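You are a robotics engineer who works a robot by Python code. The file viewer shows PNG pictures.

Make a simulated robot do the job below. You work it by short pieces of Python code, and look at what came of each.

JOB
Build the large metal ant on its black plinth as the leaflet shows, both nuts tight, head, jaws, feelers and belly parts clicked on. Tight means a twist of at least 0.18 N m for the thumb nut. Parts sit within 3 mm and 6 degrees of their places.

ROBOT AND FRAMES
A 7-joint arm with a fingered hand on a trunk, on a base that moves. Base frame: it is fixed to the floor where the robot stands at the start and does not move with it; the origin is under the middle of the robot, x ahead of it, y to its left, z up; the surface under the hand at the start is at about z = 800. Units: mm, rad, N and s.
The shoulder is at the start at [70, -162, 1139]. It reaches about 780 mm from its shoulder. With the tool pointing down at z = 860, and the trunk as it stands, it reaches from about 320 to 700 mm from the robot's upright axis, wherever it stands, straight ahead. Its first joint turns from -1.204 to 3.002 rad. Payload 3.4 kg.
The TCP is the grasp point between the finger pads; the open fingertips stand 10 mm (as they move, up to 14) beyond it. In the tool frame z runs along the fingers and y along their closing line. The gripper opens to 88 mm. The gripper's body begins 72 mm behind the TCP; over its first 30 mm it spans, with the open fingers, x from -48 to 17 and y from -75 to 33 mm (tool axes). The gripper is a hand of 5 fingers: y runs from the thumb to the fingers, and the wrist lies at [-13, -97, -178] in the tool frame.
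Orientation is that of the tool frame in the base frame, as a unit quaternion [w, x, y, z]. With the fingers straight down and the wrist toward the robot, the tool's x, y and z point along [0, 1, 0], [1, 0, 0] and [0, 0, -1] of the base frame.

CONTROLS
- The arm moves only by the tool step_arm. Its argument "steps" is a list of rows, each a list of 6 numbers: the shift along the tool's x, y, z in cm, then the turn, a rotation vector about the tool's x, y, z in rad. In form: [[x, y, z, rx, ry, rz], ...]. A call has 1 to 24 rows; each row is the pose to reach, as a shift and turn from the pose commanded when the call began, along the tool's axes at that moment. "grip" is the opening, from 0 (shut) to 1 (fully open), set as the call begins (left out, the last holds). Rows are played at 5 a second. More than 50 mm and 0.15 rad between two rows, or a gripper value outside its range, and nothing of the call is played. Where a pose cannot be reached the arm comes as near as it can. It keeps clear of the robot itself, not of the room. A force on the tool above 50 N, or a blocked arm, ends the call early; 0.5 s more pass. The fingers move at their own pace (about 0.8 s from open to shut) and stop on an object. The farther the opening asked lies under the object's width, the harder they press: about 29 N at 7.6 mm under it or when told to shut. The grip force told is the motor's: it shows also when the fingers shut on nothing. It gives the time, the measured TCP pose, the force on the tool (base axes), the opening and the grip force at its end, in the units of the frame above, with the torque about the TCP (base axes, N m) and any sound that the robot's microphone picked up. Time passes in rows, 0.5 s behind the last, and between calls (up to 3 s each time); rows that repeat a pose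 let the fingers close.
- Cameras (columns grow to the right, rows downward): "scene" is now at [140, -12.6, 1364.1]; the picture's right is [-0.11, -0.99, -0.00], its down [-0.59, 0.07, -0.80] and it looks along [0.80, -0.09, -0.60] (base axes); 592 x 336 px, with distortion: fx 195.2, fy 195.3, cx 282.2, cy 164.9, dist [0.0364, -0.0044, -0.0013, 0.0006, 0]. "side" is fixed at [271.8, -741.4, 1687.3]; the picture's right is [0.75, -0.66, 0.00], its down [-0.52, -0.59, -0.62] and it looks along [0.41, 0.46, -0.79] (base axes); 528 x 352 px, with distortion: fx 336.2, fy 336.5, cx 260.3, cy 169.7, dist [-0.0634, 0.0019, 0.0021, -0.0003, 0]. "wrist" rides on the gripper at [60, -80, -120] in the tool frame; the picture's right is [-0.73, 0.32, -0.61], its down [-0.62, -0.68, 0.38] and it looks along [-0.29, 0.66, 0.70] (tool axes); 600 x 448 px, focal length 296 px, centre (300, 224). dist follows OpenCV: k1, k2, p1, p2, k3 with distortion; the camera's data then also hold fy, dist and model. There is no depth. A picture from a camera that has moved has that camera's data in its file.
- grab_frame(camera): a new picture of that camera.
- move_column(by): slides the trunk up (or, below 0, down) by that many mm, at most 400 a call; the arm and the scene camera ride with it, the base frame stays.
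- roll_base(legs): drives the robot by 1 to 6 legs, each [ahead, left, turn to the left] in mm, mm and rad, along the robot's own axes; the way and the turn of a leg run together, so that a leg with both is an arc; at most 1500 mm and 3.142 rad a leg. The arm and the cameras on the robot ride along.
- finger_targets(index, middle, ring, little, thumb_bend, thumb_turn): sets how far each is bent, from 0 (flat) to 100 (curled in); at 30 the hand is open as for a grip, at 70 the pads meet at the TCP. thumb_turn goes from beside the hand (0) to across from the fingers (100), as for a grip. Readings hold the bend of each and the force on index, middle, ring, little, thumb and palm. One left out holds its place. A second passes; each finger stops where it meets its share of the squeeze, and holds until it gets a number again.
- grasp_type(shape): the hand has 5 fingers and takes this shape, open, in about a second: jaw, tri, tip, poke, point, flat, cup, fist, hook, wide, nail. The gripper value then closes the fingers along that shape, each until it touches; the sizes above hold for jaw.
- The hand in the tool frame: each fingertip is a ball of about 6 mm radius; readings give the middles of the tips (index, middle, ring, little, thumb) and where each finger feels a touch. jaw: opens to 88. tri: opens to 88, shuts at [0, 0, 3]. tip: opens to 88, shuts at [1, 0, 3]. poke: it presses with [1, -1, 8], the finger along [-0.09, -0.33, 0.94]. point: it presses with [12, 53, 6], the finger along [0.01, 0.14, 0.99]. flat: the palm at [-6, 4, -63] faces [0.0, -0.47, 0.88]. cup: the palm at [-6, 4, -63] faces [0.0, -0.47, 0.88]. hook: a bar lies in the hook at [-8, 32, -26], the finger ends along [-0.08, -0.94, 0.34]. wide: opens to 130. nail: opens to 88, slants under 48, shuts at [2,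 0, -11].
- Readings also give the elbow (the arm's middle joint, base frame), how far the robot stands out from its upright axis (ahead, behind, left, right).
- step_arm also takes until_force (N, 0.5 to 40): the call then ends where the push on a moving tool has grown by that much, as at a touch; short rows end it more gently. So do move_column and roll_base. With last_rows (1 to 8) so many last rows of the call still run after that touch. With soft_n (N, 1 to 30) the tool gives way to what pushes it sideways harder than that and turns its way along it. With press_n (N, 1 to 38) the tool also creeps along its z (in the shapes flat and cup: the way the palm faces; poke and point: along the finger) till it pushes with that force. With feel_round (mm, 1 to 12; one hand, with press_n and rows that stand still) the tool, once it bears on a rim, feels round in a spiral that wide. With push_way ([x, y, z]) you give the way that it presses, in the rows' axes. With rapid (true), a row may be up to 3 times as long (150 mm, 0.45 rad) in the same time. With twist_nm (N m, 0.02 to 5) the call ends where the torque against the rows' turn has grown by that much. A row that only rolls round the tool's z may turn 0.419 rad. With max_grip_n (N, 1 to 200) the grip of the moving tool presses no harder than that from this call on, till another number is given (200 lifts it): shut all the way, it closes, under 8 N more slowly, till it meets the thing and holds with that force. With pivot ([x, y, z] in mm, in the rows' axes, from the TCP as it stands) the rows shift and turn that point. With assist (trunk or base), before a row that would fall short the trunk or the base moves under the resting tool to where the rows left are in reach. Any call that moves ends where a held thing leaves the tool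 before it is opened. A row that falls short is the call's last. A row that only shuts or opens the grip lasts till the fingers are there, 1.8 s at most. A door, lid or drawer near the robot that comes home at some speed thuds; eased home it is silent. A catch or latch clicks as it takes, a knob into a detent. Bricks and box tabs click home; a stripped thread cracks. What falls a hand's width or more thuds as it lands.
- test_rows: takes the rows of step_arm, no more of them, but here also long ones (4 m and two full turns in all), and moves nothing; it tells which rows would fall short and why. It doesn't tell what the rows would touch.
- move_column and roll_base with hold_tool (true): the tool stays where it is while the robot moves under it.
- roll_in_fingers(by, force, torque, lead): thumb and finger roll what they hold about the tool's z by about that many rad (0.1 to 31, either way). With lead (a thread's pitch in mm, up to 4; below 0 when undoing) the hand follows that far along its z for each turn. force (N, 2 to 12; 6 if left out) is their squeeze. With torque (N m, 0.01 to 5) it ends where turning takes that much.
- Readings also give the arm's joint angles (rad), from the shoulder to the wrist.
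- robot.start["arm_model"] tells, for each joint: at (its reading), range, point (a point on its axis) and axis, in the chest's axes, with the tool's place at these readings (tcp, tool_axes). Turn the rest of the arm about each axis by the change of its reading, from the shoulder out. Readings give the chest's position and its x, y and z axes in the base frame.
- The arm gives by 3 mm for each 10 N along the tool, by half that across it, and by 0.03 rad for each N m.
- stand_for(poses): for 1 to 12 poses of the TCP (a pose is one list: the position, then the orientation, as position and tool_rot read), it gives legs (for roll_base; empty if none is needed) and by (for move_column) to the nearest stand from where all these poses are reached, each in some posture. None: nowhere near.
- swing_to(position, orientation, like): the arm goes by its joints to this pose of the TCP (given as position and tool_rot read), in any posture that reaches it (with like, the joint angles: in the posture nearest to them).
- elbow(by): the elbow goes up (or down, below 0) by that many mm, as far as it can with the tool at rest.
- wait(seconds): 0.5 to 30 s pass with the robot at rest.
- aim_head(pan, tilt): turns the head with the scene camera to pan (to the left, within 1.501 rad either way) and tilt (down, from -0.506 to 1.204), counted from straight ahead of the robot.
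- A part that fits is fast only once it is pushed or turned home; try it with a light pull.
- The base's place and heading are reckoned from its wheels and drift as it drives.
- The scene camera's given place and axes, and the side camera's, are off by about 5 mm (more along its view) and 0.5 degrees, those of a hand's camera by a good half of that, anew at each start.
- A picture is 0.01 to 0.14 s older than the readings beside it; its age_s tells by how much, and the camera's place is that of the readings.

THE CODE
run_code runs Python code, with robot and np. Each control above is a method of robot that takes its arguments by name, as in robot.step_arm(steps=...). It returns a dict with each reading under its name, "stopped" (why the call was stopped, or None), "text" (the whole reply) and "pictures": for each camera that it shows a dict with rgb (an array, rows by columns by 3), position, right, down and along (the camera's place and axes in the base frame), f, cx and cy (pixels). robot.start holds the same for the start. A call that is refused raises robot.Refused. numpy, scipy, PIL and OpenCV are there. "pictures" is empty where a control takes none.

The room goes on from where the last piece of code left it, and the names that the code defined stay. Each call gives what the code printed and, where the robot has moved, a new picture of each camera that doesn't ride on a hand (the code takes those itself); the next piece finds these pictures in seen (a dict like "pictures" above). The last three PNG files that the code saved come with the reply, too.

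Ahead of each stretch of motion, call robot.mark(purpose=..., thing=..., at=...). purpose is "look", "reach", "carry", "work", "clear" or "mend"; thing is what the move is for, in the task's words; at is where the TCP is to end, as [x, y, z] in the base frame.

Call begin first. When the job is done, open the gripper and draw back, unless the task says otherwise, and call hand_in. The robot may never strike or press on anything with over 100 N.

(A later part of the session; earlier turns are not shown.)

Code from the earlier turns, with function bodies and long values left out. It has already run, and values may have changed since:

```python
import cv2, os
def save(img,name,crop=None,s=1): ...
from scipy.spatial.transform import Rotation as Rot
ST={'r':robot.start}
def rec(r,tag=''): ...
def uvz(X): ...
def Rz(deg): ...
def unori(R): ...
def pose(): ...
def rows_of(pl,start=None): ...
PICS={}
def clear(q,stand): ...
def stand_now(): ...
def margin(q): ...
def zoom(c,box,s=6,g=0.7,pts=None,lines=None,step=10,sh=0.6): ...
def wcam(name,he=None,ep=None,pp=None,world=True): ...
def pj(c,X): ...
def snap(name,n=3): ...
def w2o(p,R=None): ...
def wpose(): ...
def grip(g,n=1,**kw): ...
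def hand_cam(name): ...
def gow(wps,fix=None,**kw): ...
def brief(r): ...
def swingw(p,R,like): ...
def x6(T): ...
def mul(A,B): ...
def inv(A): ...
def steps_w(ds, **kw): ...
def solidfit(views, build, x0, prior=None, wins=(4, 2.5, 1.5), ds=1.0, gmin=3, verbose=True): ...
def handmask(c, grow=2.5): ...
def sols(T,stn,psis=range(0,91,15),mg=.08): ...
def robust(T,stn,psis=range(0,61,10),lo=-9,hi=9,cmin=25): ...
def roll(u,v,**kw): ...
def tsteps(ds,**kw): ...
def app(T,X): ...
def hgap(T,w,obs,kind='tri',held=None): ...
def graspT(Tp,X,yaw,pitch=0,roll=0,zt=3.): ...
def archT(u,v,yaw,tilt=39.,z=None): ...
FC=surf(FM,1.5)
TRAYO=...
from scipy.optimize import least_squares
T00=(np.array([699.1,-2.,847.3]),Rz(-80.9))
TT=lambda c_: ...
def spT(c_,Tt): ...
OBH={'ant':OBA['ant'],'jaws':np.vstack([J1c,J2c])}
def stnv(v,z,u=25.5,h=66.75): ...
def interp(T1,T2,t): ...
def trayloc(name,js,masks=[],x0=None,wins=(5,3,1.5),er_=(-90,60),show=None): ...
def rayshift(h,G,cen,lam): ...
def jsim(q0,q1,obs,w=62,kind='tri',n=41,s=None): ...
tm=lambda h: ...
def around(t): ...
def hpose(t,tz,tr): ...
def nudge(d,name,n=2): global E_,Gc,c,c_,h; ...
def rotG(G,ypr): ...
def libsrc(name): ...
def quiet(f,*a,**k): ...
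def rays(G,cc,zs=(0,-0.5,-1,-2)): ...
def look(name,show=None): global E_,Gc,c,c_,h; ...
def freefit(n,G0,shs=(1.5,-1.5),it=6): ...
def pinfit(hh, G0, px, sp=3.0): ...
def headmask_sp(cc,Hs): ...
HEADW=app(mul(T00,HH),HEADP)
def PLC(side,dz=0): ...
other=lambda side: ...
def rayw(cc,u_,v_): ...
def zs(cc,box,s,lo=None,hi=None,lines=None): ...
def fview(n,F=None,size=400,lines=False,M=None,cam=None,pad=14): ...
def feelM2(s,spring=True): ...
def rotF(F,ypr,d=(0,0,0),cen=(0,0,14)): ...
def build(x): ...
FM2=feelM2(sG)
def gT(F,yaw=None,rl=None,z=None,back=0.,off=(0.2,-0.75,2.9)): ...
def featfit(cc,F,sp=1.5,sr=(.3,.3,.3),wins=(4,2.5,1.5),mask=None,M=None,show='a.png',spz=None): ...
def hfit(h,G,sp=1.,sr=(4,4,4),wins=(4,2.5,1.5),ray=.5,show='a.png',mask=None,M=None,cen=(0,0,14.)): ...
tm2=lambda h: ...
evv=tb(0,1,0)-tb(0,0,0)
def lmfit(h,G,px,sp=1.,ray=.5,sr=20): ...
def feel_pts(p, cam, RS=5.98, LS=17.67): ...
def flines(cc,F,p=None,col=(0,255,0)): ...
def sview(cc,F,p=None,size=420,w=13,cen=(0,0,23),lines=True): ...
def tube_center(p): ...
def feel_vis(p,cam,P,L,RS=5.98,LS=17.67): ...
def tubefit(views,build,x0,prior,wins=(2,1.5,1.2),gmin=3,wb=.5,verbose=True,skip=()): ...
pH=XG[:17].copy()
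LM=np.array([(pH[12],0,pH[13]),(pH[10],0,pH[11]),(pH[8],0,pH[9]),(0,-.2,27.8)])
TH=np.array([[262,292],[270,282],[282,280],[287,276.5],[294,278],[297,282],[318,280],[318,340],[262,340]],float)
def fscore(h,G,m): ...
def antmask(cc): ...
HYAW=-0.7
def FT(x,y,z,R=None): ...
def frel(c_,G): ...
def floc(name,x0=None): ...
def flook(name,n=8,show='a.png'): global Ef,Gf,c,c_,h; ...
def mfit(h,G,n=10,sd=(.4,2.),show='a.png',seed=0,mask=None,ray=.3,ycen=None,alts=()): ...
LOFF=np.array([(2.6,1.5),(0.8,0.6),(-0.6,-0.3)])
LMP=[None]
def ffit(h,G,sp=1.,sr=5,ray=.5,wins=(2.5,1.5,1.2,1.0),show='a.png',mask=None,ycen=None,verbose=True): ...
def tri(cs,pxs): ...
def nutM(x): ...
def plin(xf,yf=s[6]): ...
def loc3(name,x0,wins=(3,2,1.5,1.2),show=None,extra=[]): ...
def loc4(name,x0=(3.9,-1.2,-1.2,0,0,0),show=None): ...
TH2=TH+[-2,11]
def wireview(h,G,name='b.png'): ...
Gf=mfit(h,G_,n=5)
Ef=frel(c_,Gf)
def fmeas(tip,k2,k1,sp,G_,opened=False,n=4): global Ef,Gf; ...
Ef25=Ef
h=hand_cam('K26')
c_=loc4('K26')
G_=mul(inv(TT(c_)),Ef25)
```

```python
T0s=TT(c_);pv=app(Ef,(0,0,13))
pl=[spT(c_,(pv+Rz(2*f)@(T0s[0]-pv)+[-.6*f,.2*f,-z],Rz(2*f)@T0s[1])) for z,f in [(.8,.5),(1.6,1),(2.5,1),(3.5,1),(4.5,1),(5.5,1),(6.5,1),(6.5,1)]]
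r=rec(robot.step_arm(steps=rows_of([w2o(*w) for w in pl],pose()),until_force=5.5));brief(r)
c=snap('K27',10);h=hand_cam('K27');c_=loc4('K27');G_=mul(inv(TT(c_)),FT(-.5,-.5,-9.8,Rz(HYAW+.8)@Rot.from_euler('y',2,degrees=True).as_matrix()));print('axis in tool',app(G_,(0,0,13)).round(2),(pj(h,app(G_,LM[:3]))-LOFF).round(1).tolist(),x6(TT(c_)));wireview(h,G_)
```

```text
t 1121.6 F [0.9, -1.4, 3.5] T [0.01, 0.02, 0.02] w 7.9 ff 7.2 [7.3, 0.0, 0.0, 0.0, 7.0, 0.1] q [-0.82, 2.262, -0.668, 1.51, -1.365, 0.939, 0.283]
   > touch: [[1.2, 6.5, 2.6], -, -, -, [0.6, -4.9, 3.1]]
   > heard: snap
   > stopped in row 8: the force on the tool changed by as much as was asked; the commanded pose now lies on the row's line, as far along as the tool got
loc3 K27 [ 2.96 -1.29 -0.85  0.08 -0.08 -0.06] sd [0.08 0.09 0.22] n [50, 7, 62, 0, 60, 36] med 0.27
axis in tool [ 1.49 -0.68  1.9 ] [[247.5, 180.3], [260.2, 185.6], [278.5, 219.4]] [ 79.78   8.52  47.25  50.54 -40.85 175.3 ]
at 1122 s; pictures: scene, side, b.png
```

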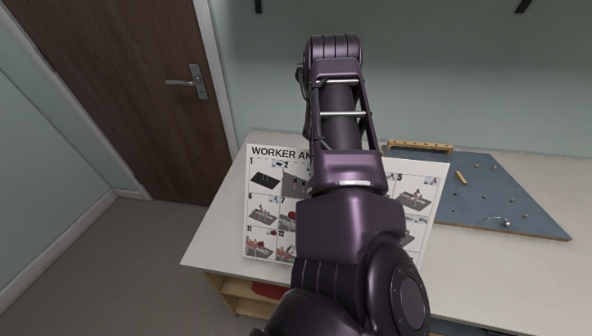

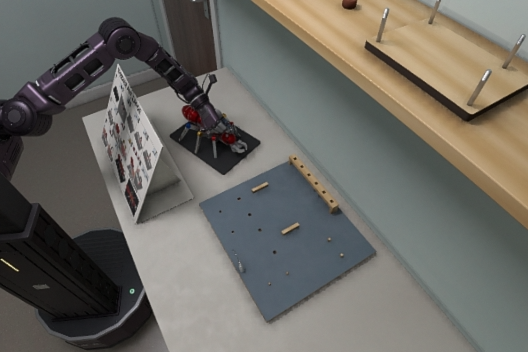

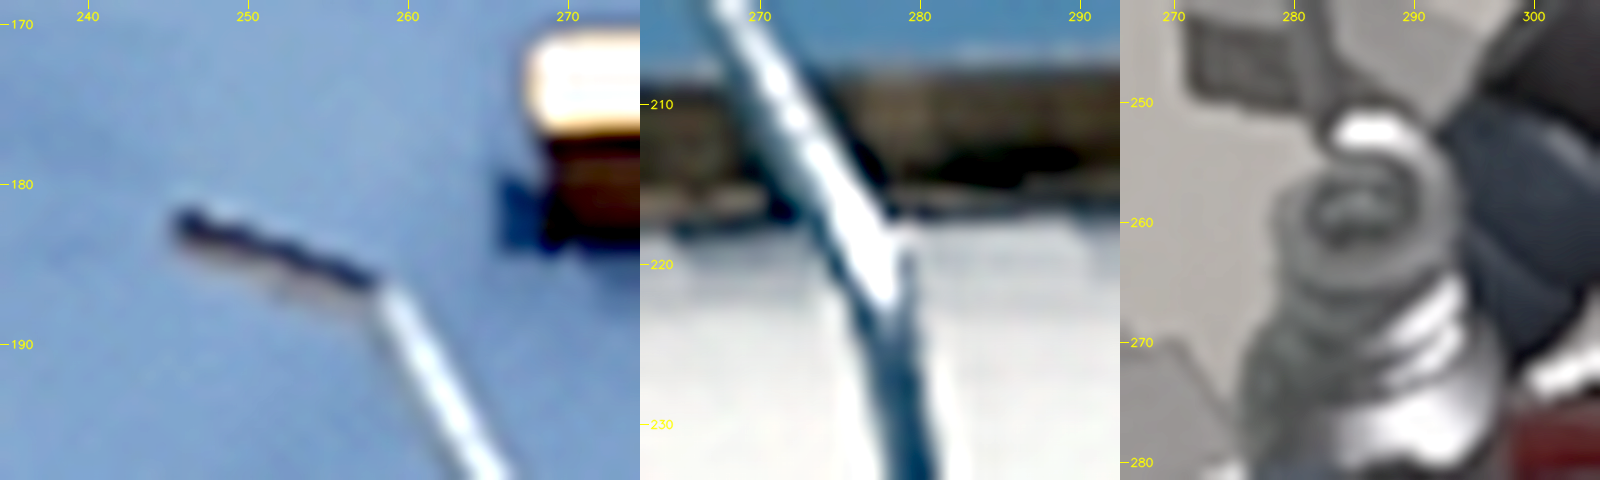

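```python
fmeas((245.0,182.3),(258.4,187.1),(277.6,219.8),(285.8,258.2),G_)
```

```text
lm [-0.2 -0.2  0.1  1.5  0.9 -0. ] [ 0.1  0.1 -0.1 -0.3  0.  -0.1  0.1  0.3]
  5.452 grip pt [ 2.02 -1.29  1.43] bottom [-7.35 -2.64 11.74] rel G3 [-6.3  6.8  0.7]
  5.387 grip pt [ 1.93 -0.87  1.3 ] bottom [-7.55 -2.19 11.52] rel G3 [-6.2  7.2  0.2]
  5.362 grip pt [ 1.9  -0.81  1.28] bottom [-7.6  -2.1  11.48] rel G3 [-6.2  7.2  0. ]
  5.359 grip pt [ 1.96 -0.98  1.25] bottom [-7.47 -2.39 11.49] rel G3 [-6.2  7.3  0.6]
[[0.1, -0.2], [0.1, 0.1], [0.2, 0.8]]
FEELER bottom vs pin top [ -1.04   0.1  -10.13] ypr [2.1 2.3 0.4]  tool [79.78  8.52 47.25]
axis in tool [ 1.35 -1.39  2.17]
at 1122 s; pictures: a.png
```

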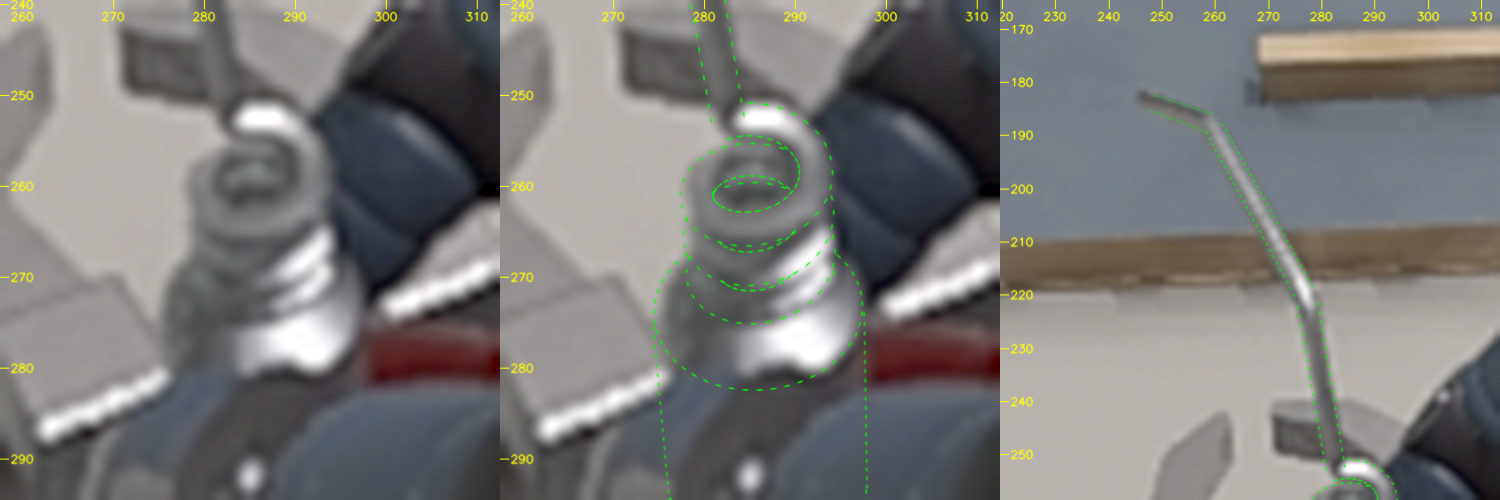

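```python
Ef27=Ef
robot.mark(purpose="work",thing="feeler",at=[float(v) for v in wpose()[0]+[0,0,4]])
r=steps_w([[0,0,k] for k in (1,2.2,3.4,4.6,5.4,5.4,5.4,5.4)],grip=0.0,max_grip_n=4.5)
c=snap('K28',10);h=hand_cam('K28');c_=loc4('K28');G_=mul(inv(TT(c_)),Ef27);print('axis in tool',app(G_,(0,0,13)).round(2),(pj(h,app(G_,LM[:3]))-LOFF).round(1).tolist(),x6(TT(c_)));wireview(h,G_)
```

```text
t 1123.3 F [-0.8, -0.2, -1.6] T [-0.01, 0.0, 0.01] w 7.8 ff 4.3 [4.0, 0.0, 0.1, 0.1, 3.4, 0.0] q [-0.805, 2.267, -0.677, 1.513, -1.36, 0.941, 0.272]
   > mean force: [-0.25, -0.15, -2.04]
   > touch: [[0.6, 6.7, 3.5], -, -, -, [-0.7, -5.6, 2.7]]
   moved [0.88 0.62 5.2 ] world [721.82 -75.67 900.6 ] [-123.42    3.68   40.76] clear 57
loc3 K28 [ 3.84 -1.54 -2.44  0.08 -0.03 -0.08] sd [0.08 0.09 0.23] n [50, 9, 62, 0, 61, 37] med 0.25
axis in tool [-1.61 -1.43  4.37] [[247.1, 187.2], [260.8, 192.9], [279.9, 226.3]] [ 80.18   9.24  50.86  50.54 -40.74 175.18]
at 1123 s; pictures: scene, side, b.png
```

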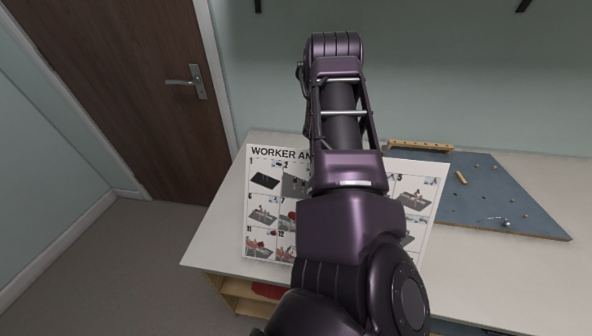

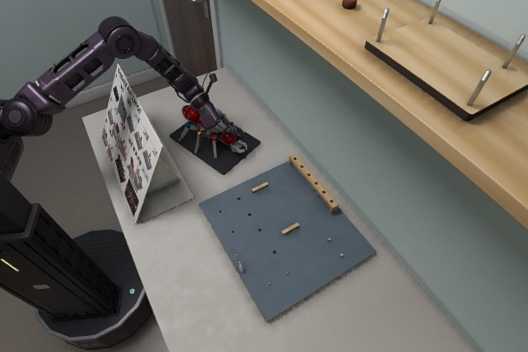

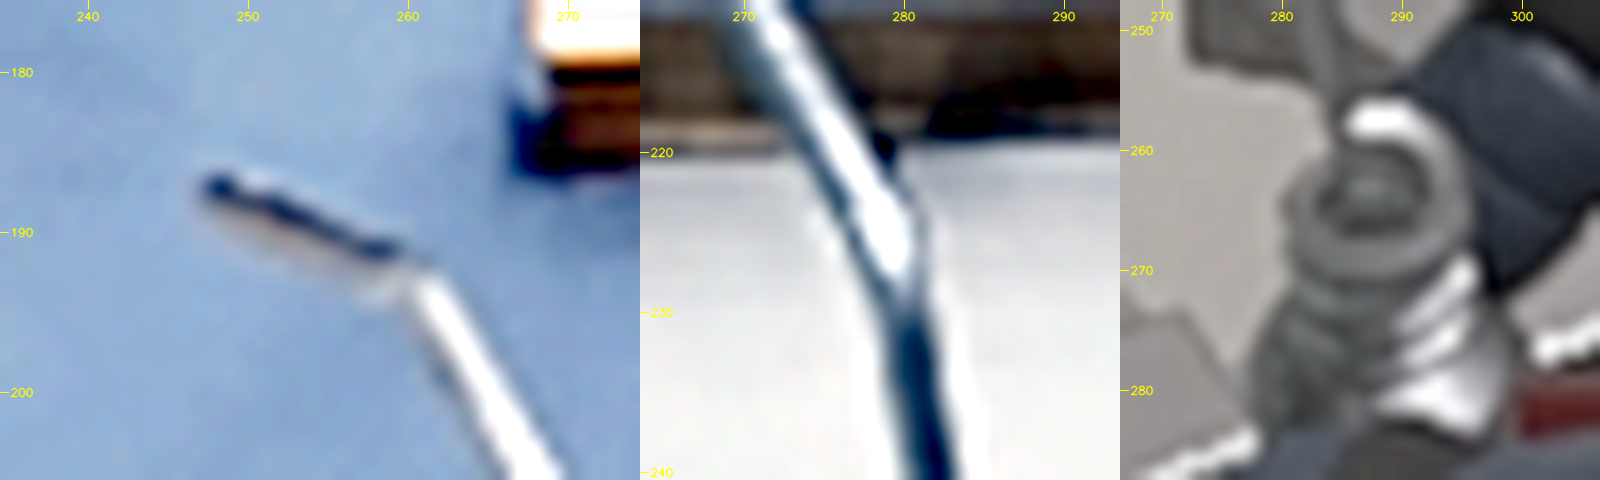

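```python
F2=archT(540,-355,79.5,37.6,819.2)
vs=[]
for n in PICS:
    try: cc=wcam(n)
    except Exception: continue
    if PICS[n]['rgb'].shape[1]!=600: continue
    P_=app(F2,[(0,0,0),(0,0,18),(6,0,47),(56,0,41)]);dd=(P_-cc['position'])@cc['along']
    if dd.min()<50: continue
    u_=pj(cc,P_);dist=np.linalg.norm(cc['position']-P_[1])
    if dist<520 and (u_[:,0]>10).all() and (u_[:,0]<590).all() and (u_[:,1]>10).all() and (u_[:,1]<440).all():
        hid=any(cv2.pointPolygonTest(np.array(m,np.float32),tuple(map(float,u_[k])),False)>0 for m in handmask(cc) for k in (0,1,2))
        if not hid: vs.append((round(dist),n))
vs.sort();print(vs[:30])
save(np.vstack([np.hstack([fview(n,F=F2,size=400,lines=True,M=FM2) for d_,n in vs[i:i+4]]) for i in (0,4)]),'a.png')
for yaw in (-45,-40):
    Tg=graspT(F2,(0,0,14),yaw,0,38);print(yaw,np.round(unori(Tg[1])))
    for v in (-150,-200,-250,-300,-350,-400,-450):
        print('  ',v,[(z,round(m[0],2),m[1],None if m[2] is None else m[2].round(1).tolist()) for z in (1124,1220) for m in [robust(Tg,stnv(v,z),psis=range(0,91,15))]])
```

```text
[(147, 'Y36'), (149, 'Y37'), (177, 'Y35'), (211, 'J14'), (211, 'J15'), (224, 'J16'), (226, 'J13'), (236, 'B12'), (244, 'Y29'), (245, 'Y30'), (247, 'Y27'), (252, 'Y31'), (256, 'Y28'), (258, 'Y24'), (262, 'Y25'), (265, 'Y26'), (268, 'Y23'), (302, 'Y22'), (369, 'G5h'), (372, 'G4'), (464, 'H8')]
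-45 [ 28. -26.   9.]
   -150 [(1124, 0.46, 0, [0.3, 2.1, -1.9, 1.6, 0.4, 0.6, 1.6]), (1220, 0.37, 0, [0.6, 1.9, -2.2, 1.4, 0.5, 0.5, 1.5])]
   -200 [(1124, 0.44, 0, [0.1, 2.1, -1.7, 1.7, 0.5, 0.5, 1.6]), (1220, 0.72, 0, [0.2, 1.8, -1.8, 1.6, 0.7, 0.4, 1.4])]
   -250 [(1124, 0.42, 15, [0.3, 2.1, -1.6, 1.8, -0.0, 0.3, 2.2]), (1220, 0.7, 0, [-0.2, 1.9, -1.4, 1.7, 0.9, 0.3, 1.3])]
   -300 [(1124, 0.45, 30, [0.4, 2.1, -1.5, 1.9, 2.3, -0.4, -0.1]), (1220, 0.71, 15, [0.0, 1.9, -1.4, 1.7, 0.1, 0.1, 2.1])]
   -350 [(1124, 0.53, 60, [1.1, 2.0, -1.7, 1.9, 1.6, -0.8, 0.4]), (1220, 0.74, 30, [0.2, 1.8, -1.3, 1.8, 1.8, -0.2, 0.4])]
   -400 [(1124, 0.57, 45, [0.4, 2.0, -1.2, 1.9, 1.8, -0.5, 0.6]), (1220, 0.73, 30, [-0.4, 1.8, -0.7, 1.8, 1.6, -0.2, 0.7])]
   -450 [(1124, 0.59, 45, [0.0, 1.9, -0.8, 1.9, 1.7, -0.5, 0.7]), (1220, 0.62, 45, [-0.5, 1.7, -0.4, 1.8, 1.5, -0.4, 0.8])]
-40 [ 33. -28.  12.]
   -150 [(1124, 0.49, 0, [0.3, 2.1, -1.9, 1.6, 0.3, 0.6, 1.6]), (1220, 0.39, 0, [0.6, 1.8, -2.2, 1.4, 0.4, 0.6, 1.6])]
   -200 [(1124, 0.46, 0, [0.1, 2.1, -1.7, 1.7, 0.4, 0.6, 1.7]), (1220, 0.74, 0, [0.2, 1.8, -1.7, 1.5, 0.5, 0.5, 1.6])]
   -250 [(1124, 0.44, 15, [0.2, 2.1, -1.6, 1.8, -0.1, 0.4, 2.2]), (1220, 0.72, 15, [0.4, 1.8, -1.7, 1.6, -0.1, 0.3, 2.1])]
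   -300 [(1124, 0.48, 45, [0.8, 2.1, -1.6, 1.8, 2.1, -0.6, -0.0]), (1220, 0.73, 15, [-0.0, 1.8, -1.3, 1.7, -0.0, 0.2, 2.2])]
   -350 [(1124, 0.56, 60, [1.1, 2.0, -1.7, 1.9, 1.8, -0.8, 0.3]), (1220, 0.69, 30, [0.2, 1.8, -1.3, 1.7, 2.2, -0.3, -0.0])]
   -400 [(1124, 0.63, 60, [0.9, 1.9, -1.5, 1.9, 1.7, -0.8, 0.4]), (1220, 0.8, 45, [0.5, 1.7, -1.4, 1.7, 1.7, -0.5, 0.4])]
   -450 [(1124, 0.65, 45, [-0.0, 1.9, -0.7, 1.9, 1.9, -0.6, 0.5]), (1220, 0.49, 45, [-0.7, 1.7, -0.2, 1.7, 1.7, -0.5, 0.5])]
at 1123 s; pictures: a.png
```

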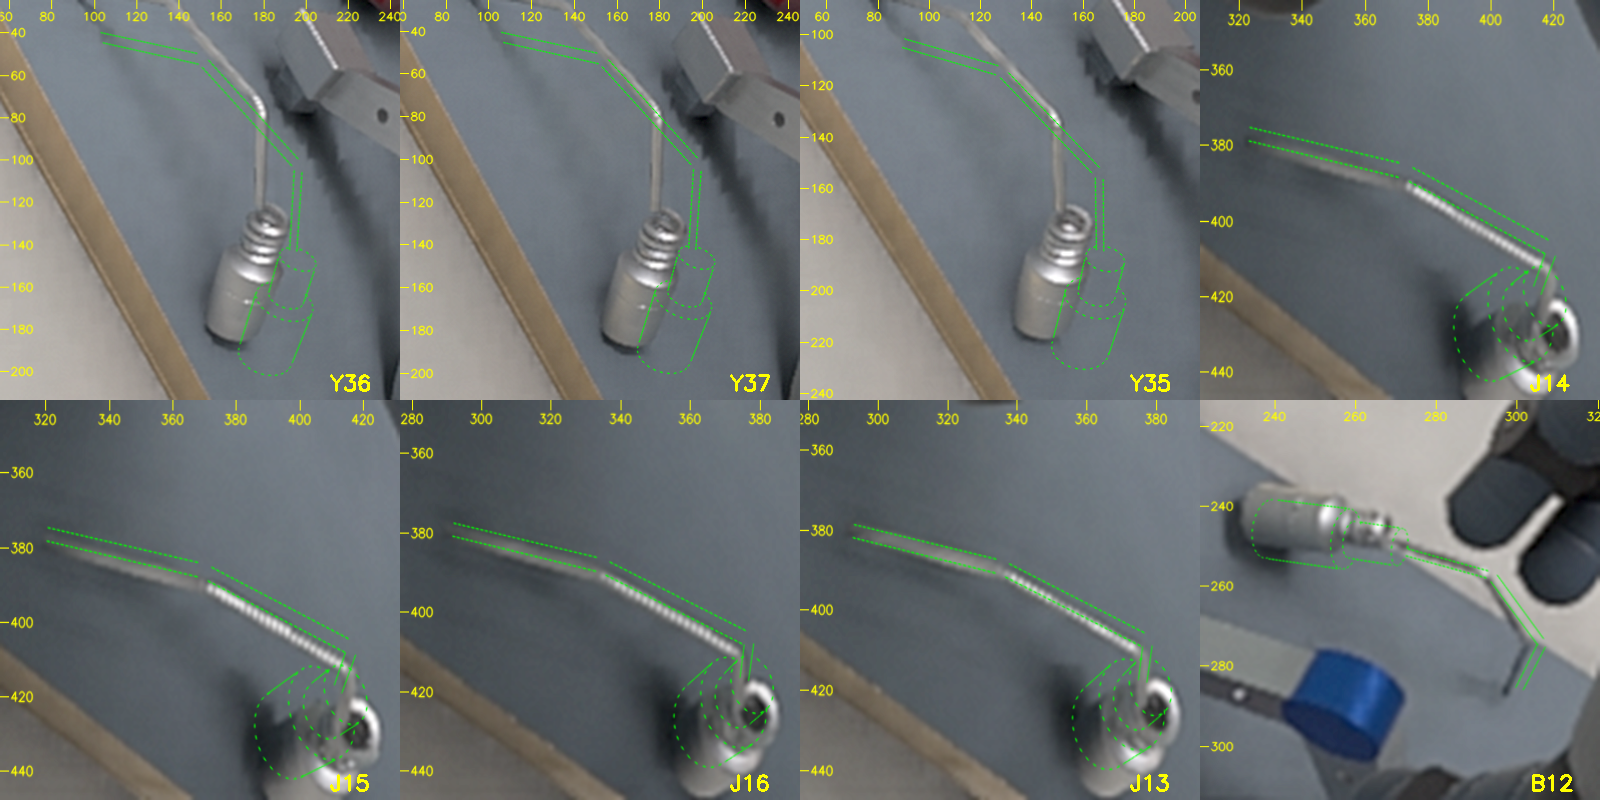

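```python
ccs=[wcam(n) for n in ('J14','J16','J13')]
x=solidfit([(cc,handmask(cc)) for cc in ccs],lambda x:[(FM2,rotF(F2,(0,0,0),(x[0],x[1],0)))]*3,[-1.5,-1.5],wins=(5,3,1.5));F2=rotF(F2,(0,0,0),(x[0],x[1],0));print(uvz(F2[0]))
Tg=graspT(F2,(0,0,14),-43,0,38);Tpre=(Tg[0]-Tg[1][:,2]*55,Tg[1])
for v in (-150,-100,-50,0,50,100):
    st=stnv(v,1122)
    print('  ',v,[[(ps,round(margin(q),2),round(clear(q,st)),q.round(1).tolist()) for ps,q in sols(T,st,(0,15)) if q[1]>1 and q[5]>0 and q[0]<2.2][:2] for T in (Tg,)])
Tp2=graspT(PLC(-1),(0,0,14),-43,0,38)
for v in (60,100,130,160,200):
    st=stnv(v,1122);print(v,[(ps,round(margin(q),2),round(clear(q,st)),q.round(1).tolist()) for ps,q in sols(Tp2,st,(-10,0,10)) if q[1]>1 and q[5]>0 and q[0]<1])
```

```text
solidfit n [125, 137, 155] median 0.57 
  x [-1.94 -1.85] 
  sd [0.05 0.12]
[ 538.44 -357.18  819.2 ]
   -150 [[(0, 0.46, 212, [0.3, 2.1, -1.9, 1.6, 0.4, 0.6, 1.6]), (15, 0.4, 227, [0.6, 2.2, -2.0, 1.6, -0.1, 0.6, 2.0])]]
   -100 [[(0, 0.45, 188, [0.5, 2.1, -2.1, 1.4, 0.3, 0.7, 1.6]), (15, 0.4, 204, [0.7, 2.2, -2.1, 1.4, -0.1, 0.7, 1.9])]]
   -50 [[(0, 0.23, 165, [0.7, 2.1, -2.3, 1.2, 0.3, 0.9, 1.6]), (15, 0.28, 181, [0.9, 2.2, -2.3, 1.2, -0.1, 0.8, 1.8])]]
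   0 [[(15, 0.08, 153, [1.1, 2.1, -2.5, 0.9, -0.1, 1.0, 1.7])]]
   50 [[]]
   100 [[]]
60 [(-10, 0.08, 45, [-1.0, 2.5, -0.6, 1.5, -1.0, 0.9, 0.2]), (0, 0.18, 48, [-0.9, 2.4, -0.5, 1.5, -1.2, 1.0, 0.2]), (10, 0.27, 50, [-0.8, 2.3, -0.4, 1.5, -1.3, 1.1, 0.3])]
100 [(-10, 0.14, 48, [-0.9, 2.4, -0.7, 1.5, -1.1, 0.8, 0.2]), (0, 0.23, 51, [-0.8, 2.3, -0.6, 1.5, -1.2, 1.0, 0.3]), (10, 0.33, 52, [-0.7, 2.2, -0.5, 1.5, -1.4, 1.1, 0.3])]
130 [(-10, 0.19, 50, [-0.9, 2.4, -0.7, 1.6, -1.2, 0.8, 0.2]), (0, 0.28, 52, [-0.8, 2.3, -0.7, 1.6, -1.3, 0.9, 0.3]), (10, 0.36, 53, [-0.7, 2.2, -0.6, 1.6, -1.4, 1.0, 0.3])]
160 [(-10, 0.24, 52, [-0.8, 2.3, -0.8, 1.6, -1.2, 0.8, 0.2]), (0, 0.32, 53, [-0.7, 2.2, -0.7, 1.6, -1.4, 0.9, 0.3]), (10, 0.4, 53, [-0.6, 2.2, -0.7, 1.6, -1.5, 1.0, 0.3])]
200 [(-10, 0.3, 53, [-0.7, 2.3, -0.9, 1.6, -1.3, 0.7, 0.2]), (0, 0.37, 54, [-0.6, 2.2, -0.9, 1.6, -1.5, 0.8, 0.3]), (10, 0.44, 52, [-0.4, 2.1, -0.9, 1.6, -1.6, 1.0, 0.3])]
at 1123 s; pictures: none, as the robot has not moved
```

```python
F1W=app(mul(T00,Ef27),np.vstack([np.vstack(tube_center(pH)),FC[FC[:,2]<18]]))
OB2=dict(ant=OBH['ant'],head=HEADW,f1=F1W)
T0s=TT(c_);Rn=T0s[1]
Ws=[(T0s[0]-Rn[:,2]*3,Rn),(T0s[0]-Rn[:,2]*28,Rn),(T0s[0]-Rn[:,2]*45+[0,0,12],Rn),(T0s[0]-Rn[:,2]*45+[8,0,38],Rn)]
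for W in Ws: print(W[0].round(),hgap(mul(T00,W),22,OB2,'tip'))
Tend=mul(T00,Ws[-1]);print([hgap((Tend[0]-evv*k,Tend[1]),22,OB2,'tip')['f1'] for k in (20,40,60,80,120,160)])
st=stnv(-125,1122);Tend2=(Tend[0]-evv*285,Tend[1])
qa=[q for ps,q in sols(Tend2,st,(-5,)) if q[1]>1 and q[5]>0 and q[0]<1][0];print(qa.round(2))
TRAYO['f2']=app(F2,FC);OB3={k:TRAYO[k] for k in ('f2','rails','posts','rack')}
for ps,q in sols(Tpre,st,(-5,0,5,10)):
    if q[1]>1 and q[5]>0 and q[0]<2: print(ps,q.round(2),jsim(qa,q,OB3,w=22,kind='tip',s=st))
print(hgap(Tg,18,OB3,'tip'))
```

```text
[79.  8. 53.] {'ant': (14.2, 'little'), 'head': (7.7, 'index'), 'f1': (3.6, 'thumb')}
[67. -3. 72.] {'ant': (19.6, 'thumb'), 'head': (20.6, 'index'), 'f1': (16.1, 'index')}
[ 59. -11.  97.] {'ant': (37.2, 'thumb'), 'head': (46.3, 'index'), 'f1': (32.7, 'index')}
[ 67. -11. 123.] {'ant': (64.4, 'thumb'), 'head': (71.8, 'index'), 'f1': (46.4, 'thumb')}
[(38.5, 'thumb'), (38.0, 'thumb'), (40.3, 'thumb'), (47.2, 'thumb'), (69.5, 'thumb'), (97.5, 'thumb')]
[-0.63  2.44 -0.84  1.66 -1.27  0.92  0.18]
-5 [ 0.16  2.15 -1.86  1.47  0.44  0.81  1.63] ({'f2': 33.5, 'rails': 104.0, 'posts': 76.1, 'rack': 168.9, 'floor': 48.8}, 74, array([[ 700., -229.,  970.],
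       [ 662., -295.,  971.],
       [ 619., -336.,  955.],
       [ 583., -352.,  931.],
       [ 563., -351.,  904.],
       [ 564., -345.,  881.]]))
0 [ 0.25  2.16 -1.87  1.47  0.32  0.79  1.72] ({'f2': 34.4, 'rails': 104.0, 'posts': 76.1, 'rack': 168.9, 'floor': 48.8}, 74, array([[ 700., -229.,  970.],
       [ 667., -294.,  975.],
       [ 627., -337.,  961.],
       [ 590., -355.,  936.],
       [ 567., -354.,  907.],
       [ 565., -345.,  881.]]))
5 [ 0.34  2.18 -1.88  1.47  0.19  0.77  1.8 ] ({'f2': 34.4, 'rails': 103.9, 'posts': 76.1, 'rack': 168.9, 'floor': 48.8}, 74, array([[ 700., -229.,  970.],
       [ 671., -293.,  980.],
       [ 633., -338.,  968.],
       [ 596., -359.,  942.],
       [ 571., -358.,  911.],
       [ 565., -345.,  881.]]))
10 [ 0.43  2.19 -1.88  1.47  0.07  0.76  1.89] ({'f2': 34.4, 'rails': 103.9, 'posts': 76.1, 'rack': 168.9, 'floor': 48.8}, 74, array([[ 700., -229.,  970.],
       [ 676., -292.,  985.],
       [ 639., -339.,  975.],
       [ 602., -362.,  948.],
       [ 575., -361.,  914.],
       [ 565., -345.,  881.]]))
{'f2': (2.4, 'thumb'), 'rails': (93.2, 'little'), 'posts': (47.7, 'little'), 'rack': (232.7, 'little')}
at 1123 s; pictures: none, as the robot has not moved
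```

```python
Ws=[(T0s[0]-Rn[:,2]*22,Rn),(T0s[0]-Rn[:,2]*36+[0,0,16],Rn),(np.array([95.,-15,122]),Rn)]
print([hgap(mul(T00,interp(Ws[1],Ws[2],t)),22,OB2,'tip')['f1'] for t in (0,.25,.5,.75,1)])
wps=[spT(c_,W) for W in Ws]
robot.mark(purpose="clear",thing="feeler",at=[float(v) for v in wps[-1][0]])
r=grip(0.25,2)
r=gow(wps,v=22,w=0.1,fix=0)
c=snap('K29',8)
robot.mark(purpose="reach",thing="feeler",at=[float(v) for v in Tg[0]])
r=roll(25.5,-125)
st=stand_now();qa=np.array(ST['r']['joint angles'])
qb=[q for ps,q in sols(Tpre,st,(0,)) if q[1]>1 and q[5]>0 and q[0]<2][0];m=jsim(qa,qb,OB3,w=22,kind='tip',s=st);print(qb.round(2),m)
assert min(m[0].values())>25 and m[1]>40
r=swingw(*Tpre,qb)
c=snap('L1',10)
save(zoom(c,(100,120,480,448),3,lines=flines(c,F2),step=20),'a.png')
save(zoom(wcam('K29'),(150,200,450,448),3.5,step=20),'b.png')
```

```text
[(26.6, 'index'), (28.8, 'thumb'), (27.6, 'thumb'), (29.6, 'thumb'), (34.3, 'thumb')]
t 1125.0 F [-0.3, -0.5, -0.3] T [-0.01, -0.01, 0.01] w 20.7 ff 0.0 [0.0, 0.0, 0.0, 0.1, 0.0, 0.0] q [-0.805, 2.269, -0.679, 1.513, -1.36, 0.942, 0.271]
   > mean force: [-0.06, -0.2, -0.42]
   tips [[1.1, 17.7, 3.7], [-7.0, -3.1, -40.2], [-21.0, -6.1, -47.0], [-30.7, -7.0, -51.5], [0.3, -17.8, 3.7]]
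t 1126.9 F [-1.0, 0.1, -0.1] T [0.02, 0.01, 0.03] w 20.7 ff 0.0 [0.1, 0.1, 0.0, 0.0, 0.1, 0.0] q [-0.532, 2.4, -0.904, 1.672, -1.351, 0.929, 0.185]
   world [700.84 -92.61 973.5 ] [-123.42    3.68   40.76] err [0.52 1.57 1.73] psi -2 clear 80
t 1129.2 F [0.1, -0.7, 0.0] T [0.0, 0.03, -0.02] w 20.5 ff 0.1 [0.1, 0.0, 0.0, 0.0, 0.0, 0.0] q [-0.534, 2.398, -0.904, 1.67, -1.351, 0.93, 0.183]
stand uv [  11.4  -119.05 1122.3 ] hrel 64.90180741937587 elbow [415.7, -189.5, 1295.9]
   world [ 640.42 -365.72  972.2 ] [ 697.19 -240.46  972.2 ] [-123.78    3.7    40.67] stand [  19.41 -119.27   66.35 1122.3 ]
   corrected stand [  19.41 -124.59   66.35 1122.3 ]
[ 0.24  2.15 -1.86  1.44  0.31  0.8   1.73] ({'f2': 31.9, 'rails': 102.8, 'posts': 80.0, 'rack': 177.1, 'floor': 48.8}, 80, array([[ 694., -250.,  976.],
       [ 657., -310.,  973.],
       [ 615., -346.,  956.],
       [ 580., -358.,  930.],
       [ 561., -352.,  903.],
       [ 565., -340.,  881.]]))
t 1131.7 F [0.4, 0.5, -0.8] T [0.01, 0.01, -0.01] w 20.5 ff 0.1 [0.0, 0.1, 0.0, 0.0, 0.0, 0.0] q [0.213, 2.149, -1.874, 1.438, 0.368, 0.817, 1.681]
   world [ 491.32 -439.51  881.5 ] [ 29.88 -26.53  10.44] psi -2
at 1132 s; pictures: scene, side, a.png, b.png
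```

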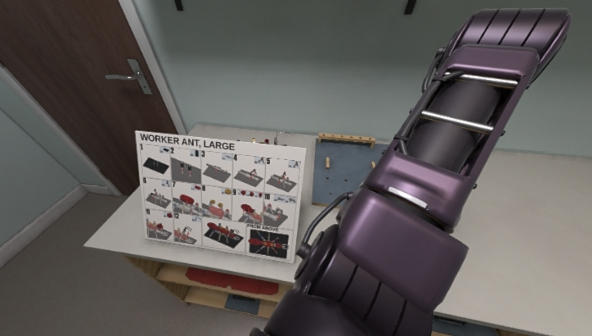

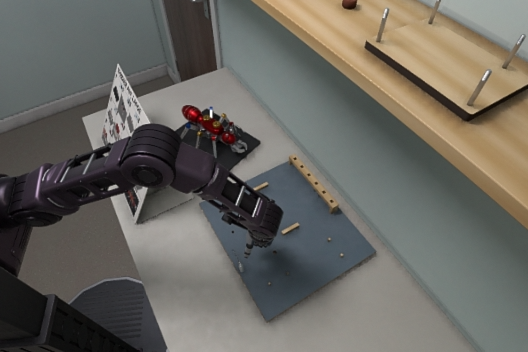

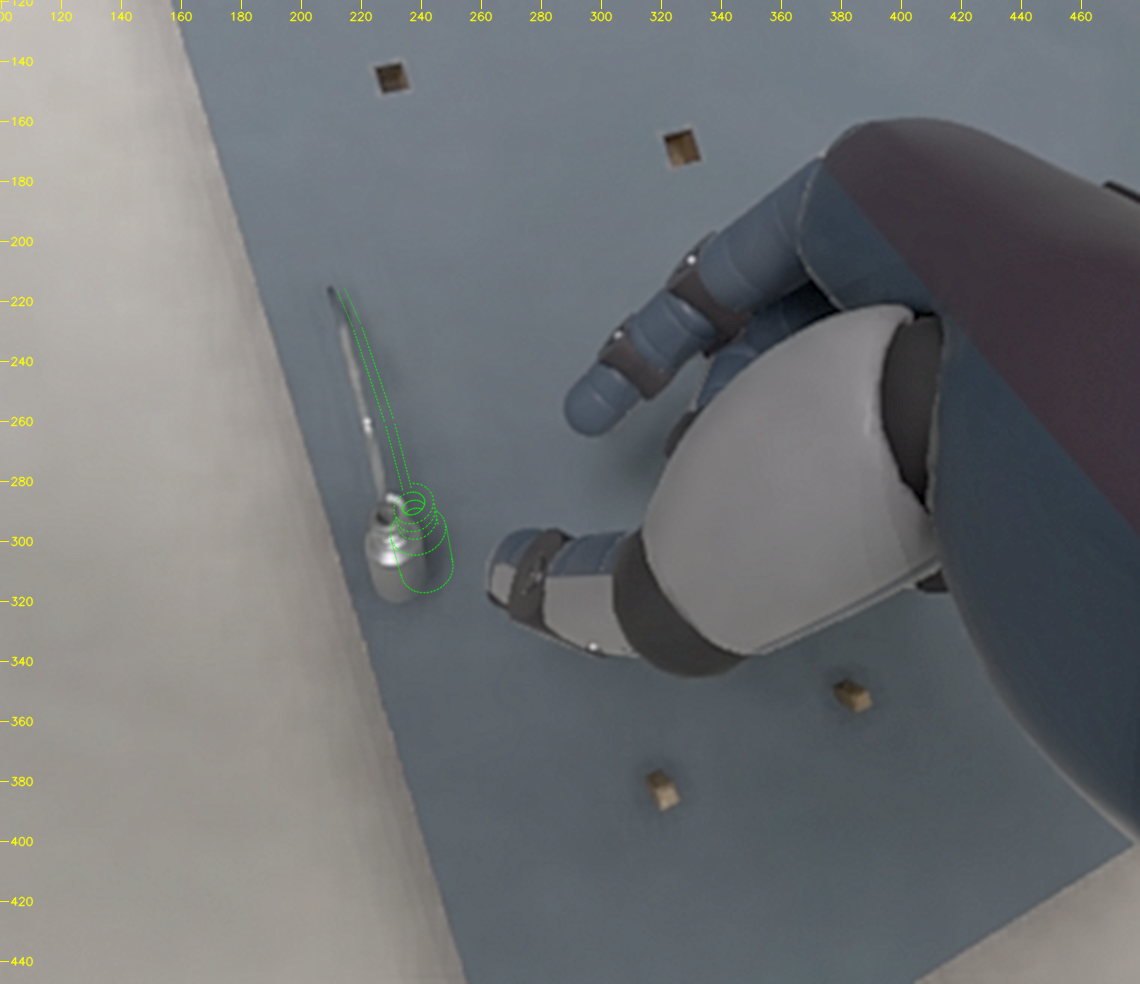

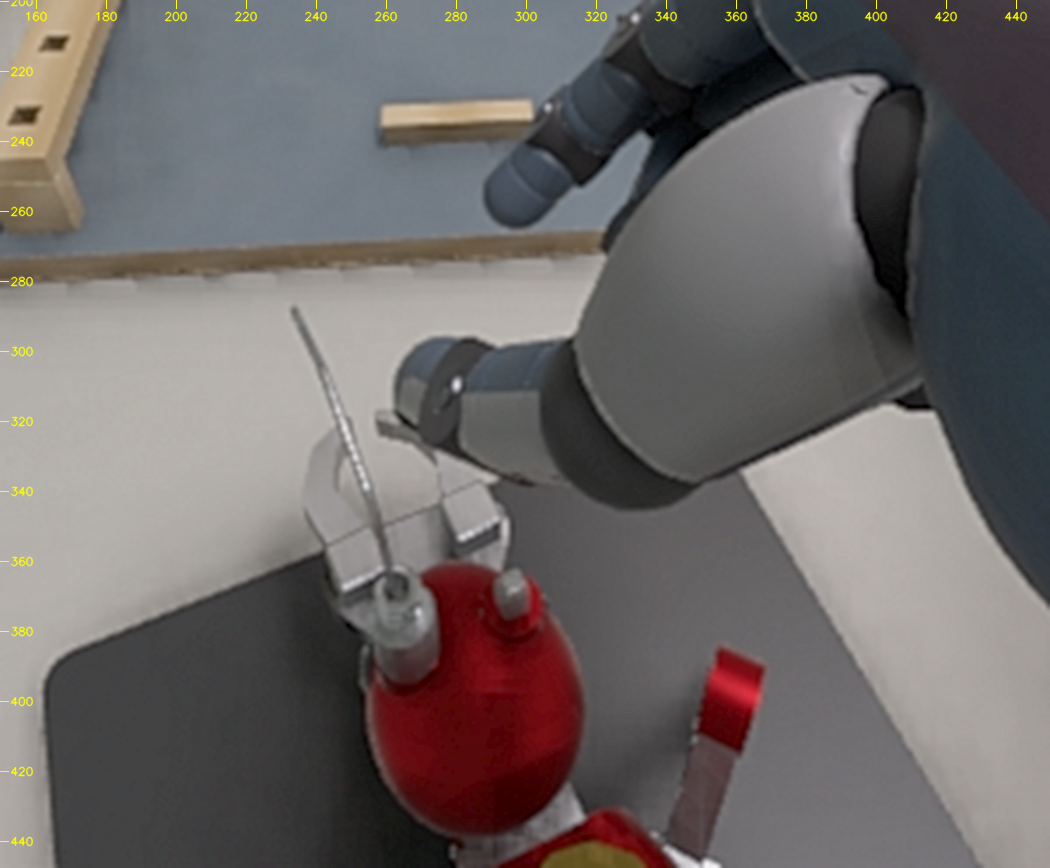

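```python
px=np.array([(210,217),(222.3,260.5),(229.5,290.5)])
sol=least_squares(lambda x:(pj(c,app(rotF(F2,(0,0,0),(x[0],x[1],0)) if False else (F2[0]+[x[0],x[1],0],Rz(x[2])@F2[1]),LM[[0,2,3]]))-px).ravel(),[0,0,0]);print(sol.x,sol.fun)
F2b=(F2[0]+[sol.x[0],sol.x[1],0],Rz(sol.x[2])@F2[1])
def trayfit(cc,F,spz=.8,wins=(2.5,1.5,1.2,1.0),sr=(.3,.4)):
    mkF=lambda x:(F[0]+x[:3],Rz(x[3])@F[1]@Rot.from_euler('YX',x[4:],degrees=True).as_matrix())
    x=tubefit([(cc,handmask(cc,1.))],lambda x:[(pH,mkF(x))],np.zeros(6),lambda x:np.r_[x[:2]/3,x[2]/spz,x[3]/3,x[4:]/np.array(sr)],wins=wins,wb=.4);F=mkF(x)
    save(np.hstack([sview(cc,F,size=500,cen=(0,0,16),w=18,lines=False),sview(cc,F,size=500,cen=(0,0,16),w=18),sview(cc,F,size=500,cen=(22,0,42),w=28)]),'a.png');print(x6(F).round(2));return F
F2b=trayfit(c,F2b)
# height of the camera from the tray's holes
cT=trayloc('L1',[1,2,4],x0=[4,1,0,0,0,0],wins=(9,5,3,1.5),show='b.png')
```

```text
[-5.65  1.49 -3.06] [-0.13 -0.77  0.27  1.29 -0.16 -0.69]
tubefit n [306] med 0.22 
  x [-0.51 -0.4  -0.34 -0.31 -0.09 -0.01] 
  sd [0.1  0.17 0.74 0.22 0.28 0.26]
[ 456.61 -449.85  818.86   76.13   37.51   -0.01]
trayloc [ 3.79 -0.08  0.93  0.02  0.01 -0.04] sd [0.3  0.24 0.48] n 96 med 0.13
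at 1132 s; pictures: a.png, b.png
```

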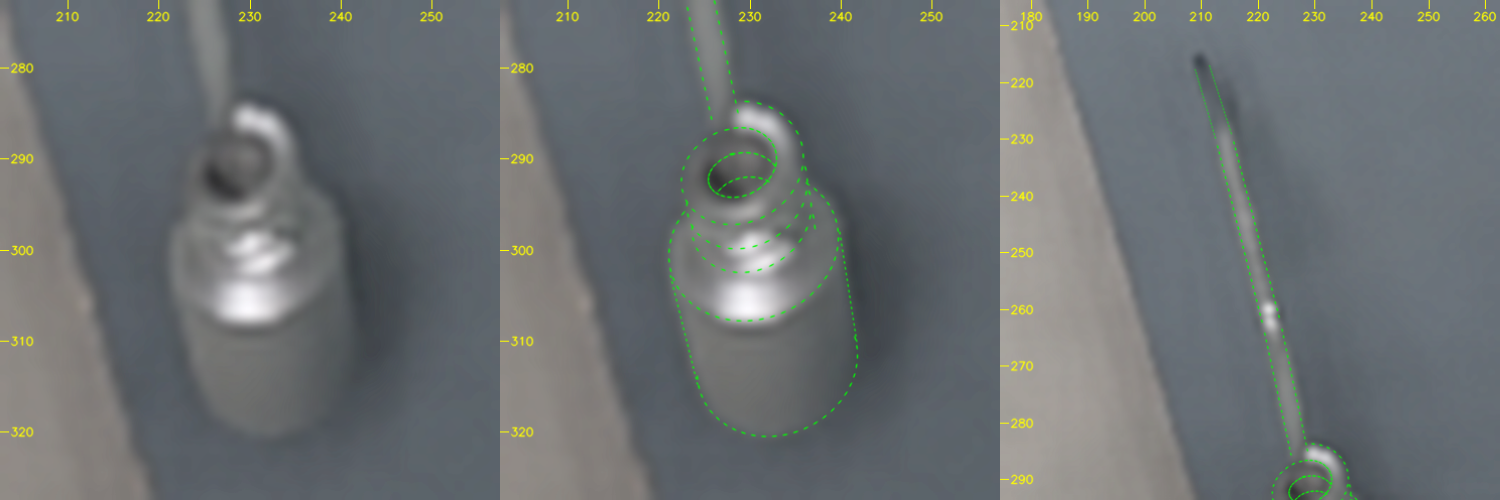

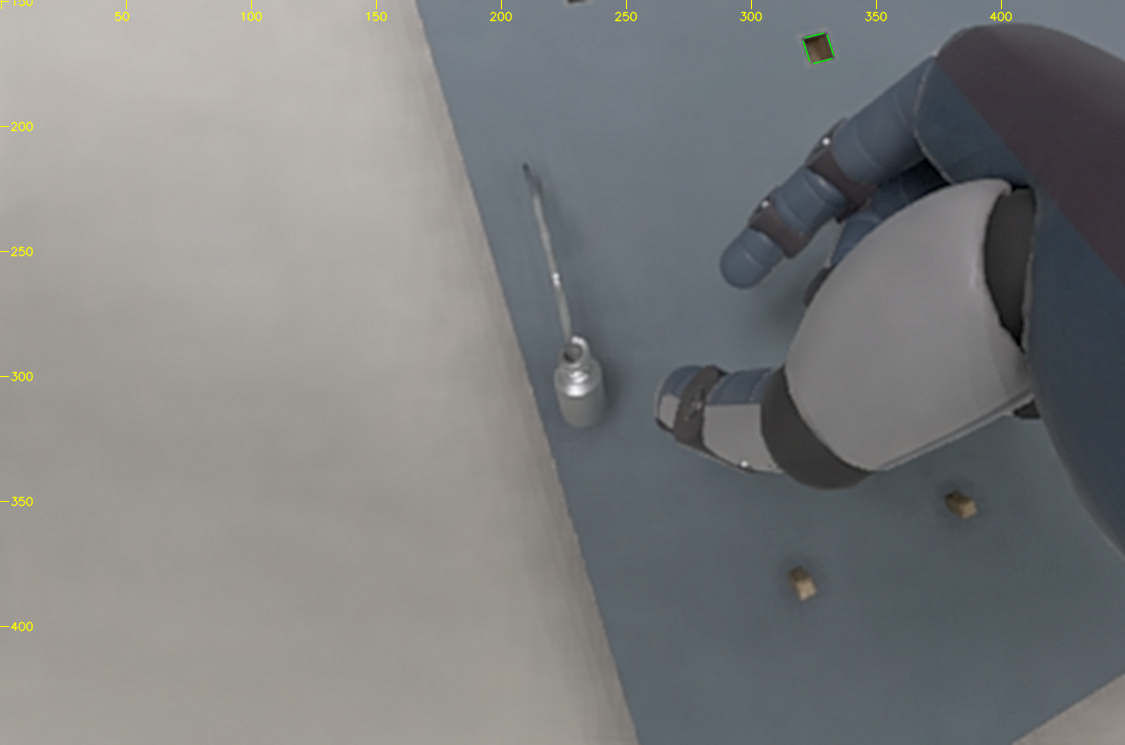

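```python
F2k=rayshift(c,F2b,(0,0,14.),0.3);YF,RF,ZF=-45,38,14.0
T5=gT(F2k,back=6,off=(0.2,-0.9,2.8));print(T5[0]-wpose()[0],unori(T5[1]))
r=gow([T5],v=15,w=0.1,grip=0.22,fix=0.5,hold=1);print(r['fingertips'])
c=snap('L2',10)
Fk=trayfit(c,F2k,wins=(4,2.5,1.5,1.2,1.0));G=mul(inv((c['tp'],c['tR'])),Fk);print('grip pt in tool',app(G,(0,0,ZF)).round(2))
```

```text
[-27.86  -1.72 -44.41] [ 24.56 -25.49   9.5 ]
t 1134.0 F [-0.4, 0.2, 0.5] T [0.02, -0.01, 0.02] w 17.9 ff 0.1 [0.1, 0.1, 0.1, 0.0, 0.0, 0.1] q [0.368, 2.115, -2.012, 1.538, 0.426, 0.649, 1.616]
   world [ 461.88 -442.26  837.9 ] [ 24.88 -25.47   9.77] err [-1.6  -0.99  0.81] psi -1 clear 204
[[0.4, 15.8, 3.4], [-7.0, -3.1, -40.2], [-21.0, -6.1, -47.0], [-30.7, -7.0, -51.5], [0.3, -17.7, 2.6]]
tubefit n [246] med 0.34 
  x [-0.42  0.28  0.36  0.49 -0.04 -0.29] 
  sd [0.18 0.15 0.68 0.33 0.28 0.3 ]
[ 456.18 -449.61  818.92   76.62   37.46   -0.3 ]
grip pt in tool [1.   0.63 8.71]
at 1134 s; pictures: scene, side, a.png
```

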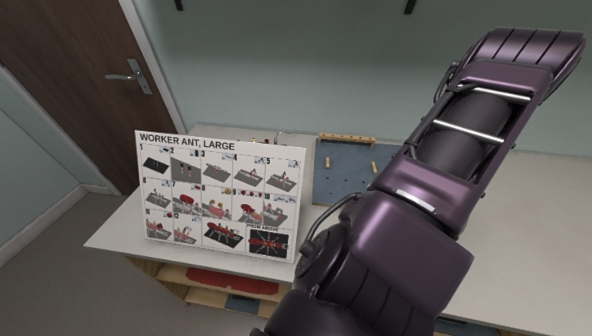

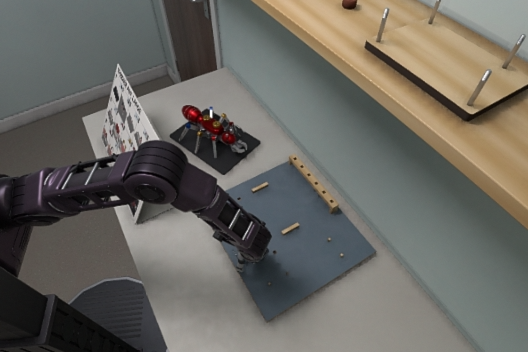

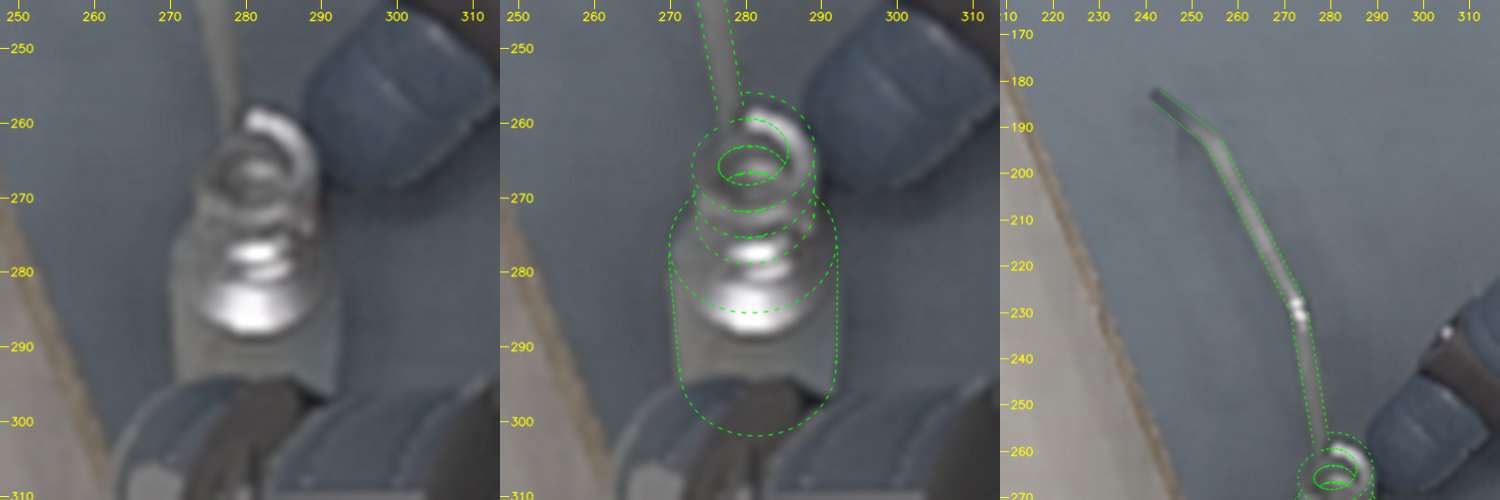

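```python
def shiftpx(cc,F,dpx,cen=(0,0,20.)):
    z=(app(F,cen)-cc['position'])@cc['along'];d=(cc['right']*dpx[0]+cc['down']*dpx[1])*z/296.3;o,ray=rayw(cc,*pj(cc,app(F,cen)));d=d-ray*d[2]/ray[2];return (F[0]+d,F[1])
Fk=trayfit(c,shiftpx(c,Fk,(0.4,2.2)),wins=(1.5,1.2,1.0),spz=.5);G=mul(inv((c['tp'],c['tR'])),Fk);print('grip pt in tool',app(G,(0,0,ZF)).round(2))
```

```text
tubefit n [252] med 0.28 
  x [-0.13  0.22  0.2  -0.88 -0.09 -0.37] 
  sd [0.15 0.13 0.46 0.31 0.28 0.29]
[ 455.6  -450.47  819.12   75.74   37.37   -0.67]
grip pt in tool [ 0.4  -0.24  8.79]
at 1134 s; pictures: a.png
```

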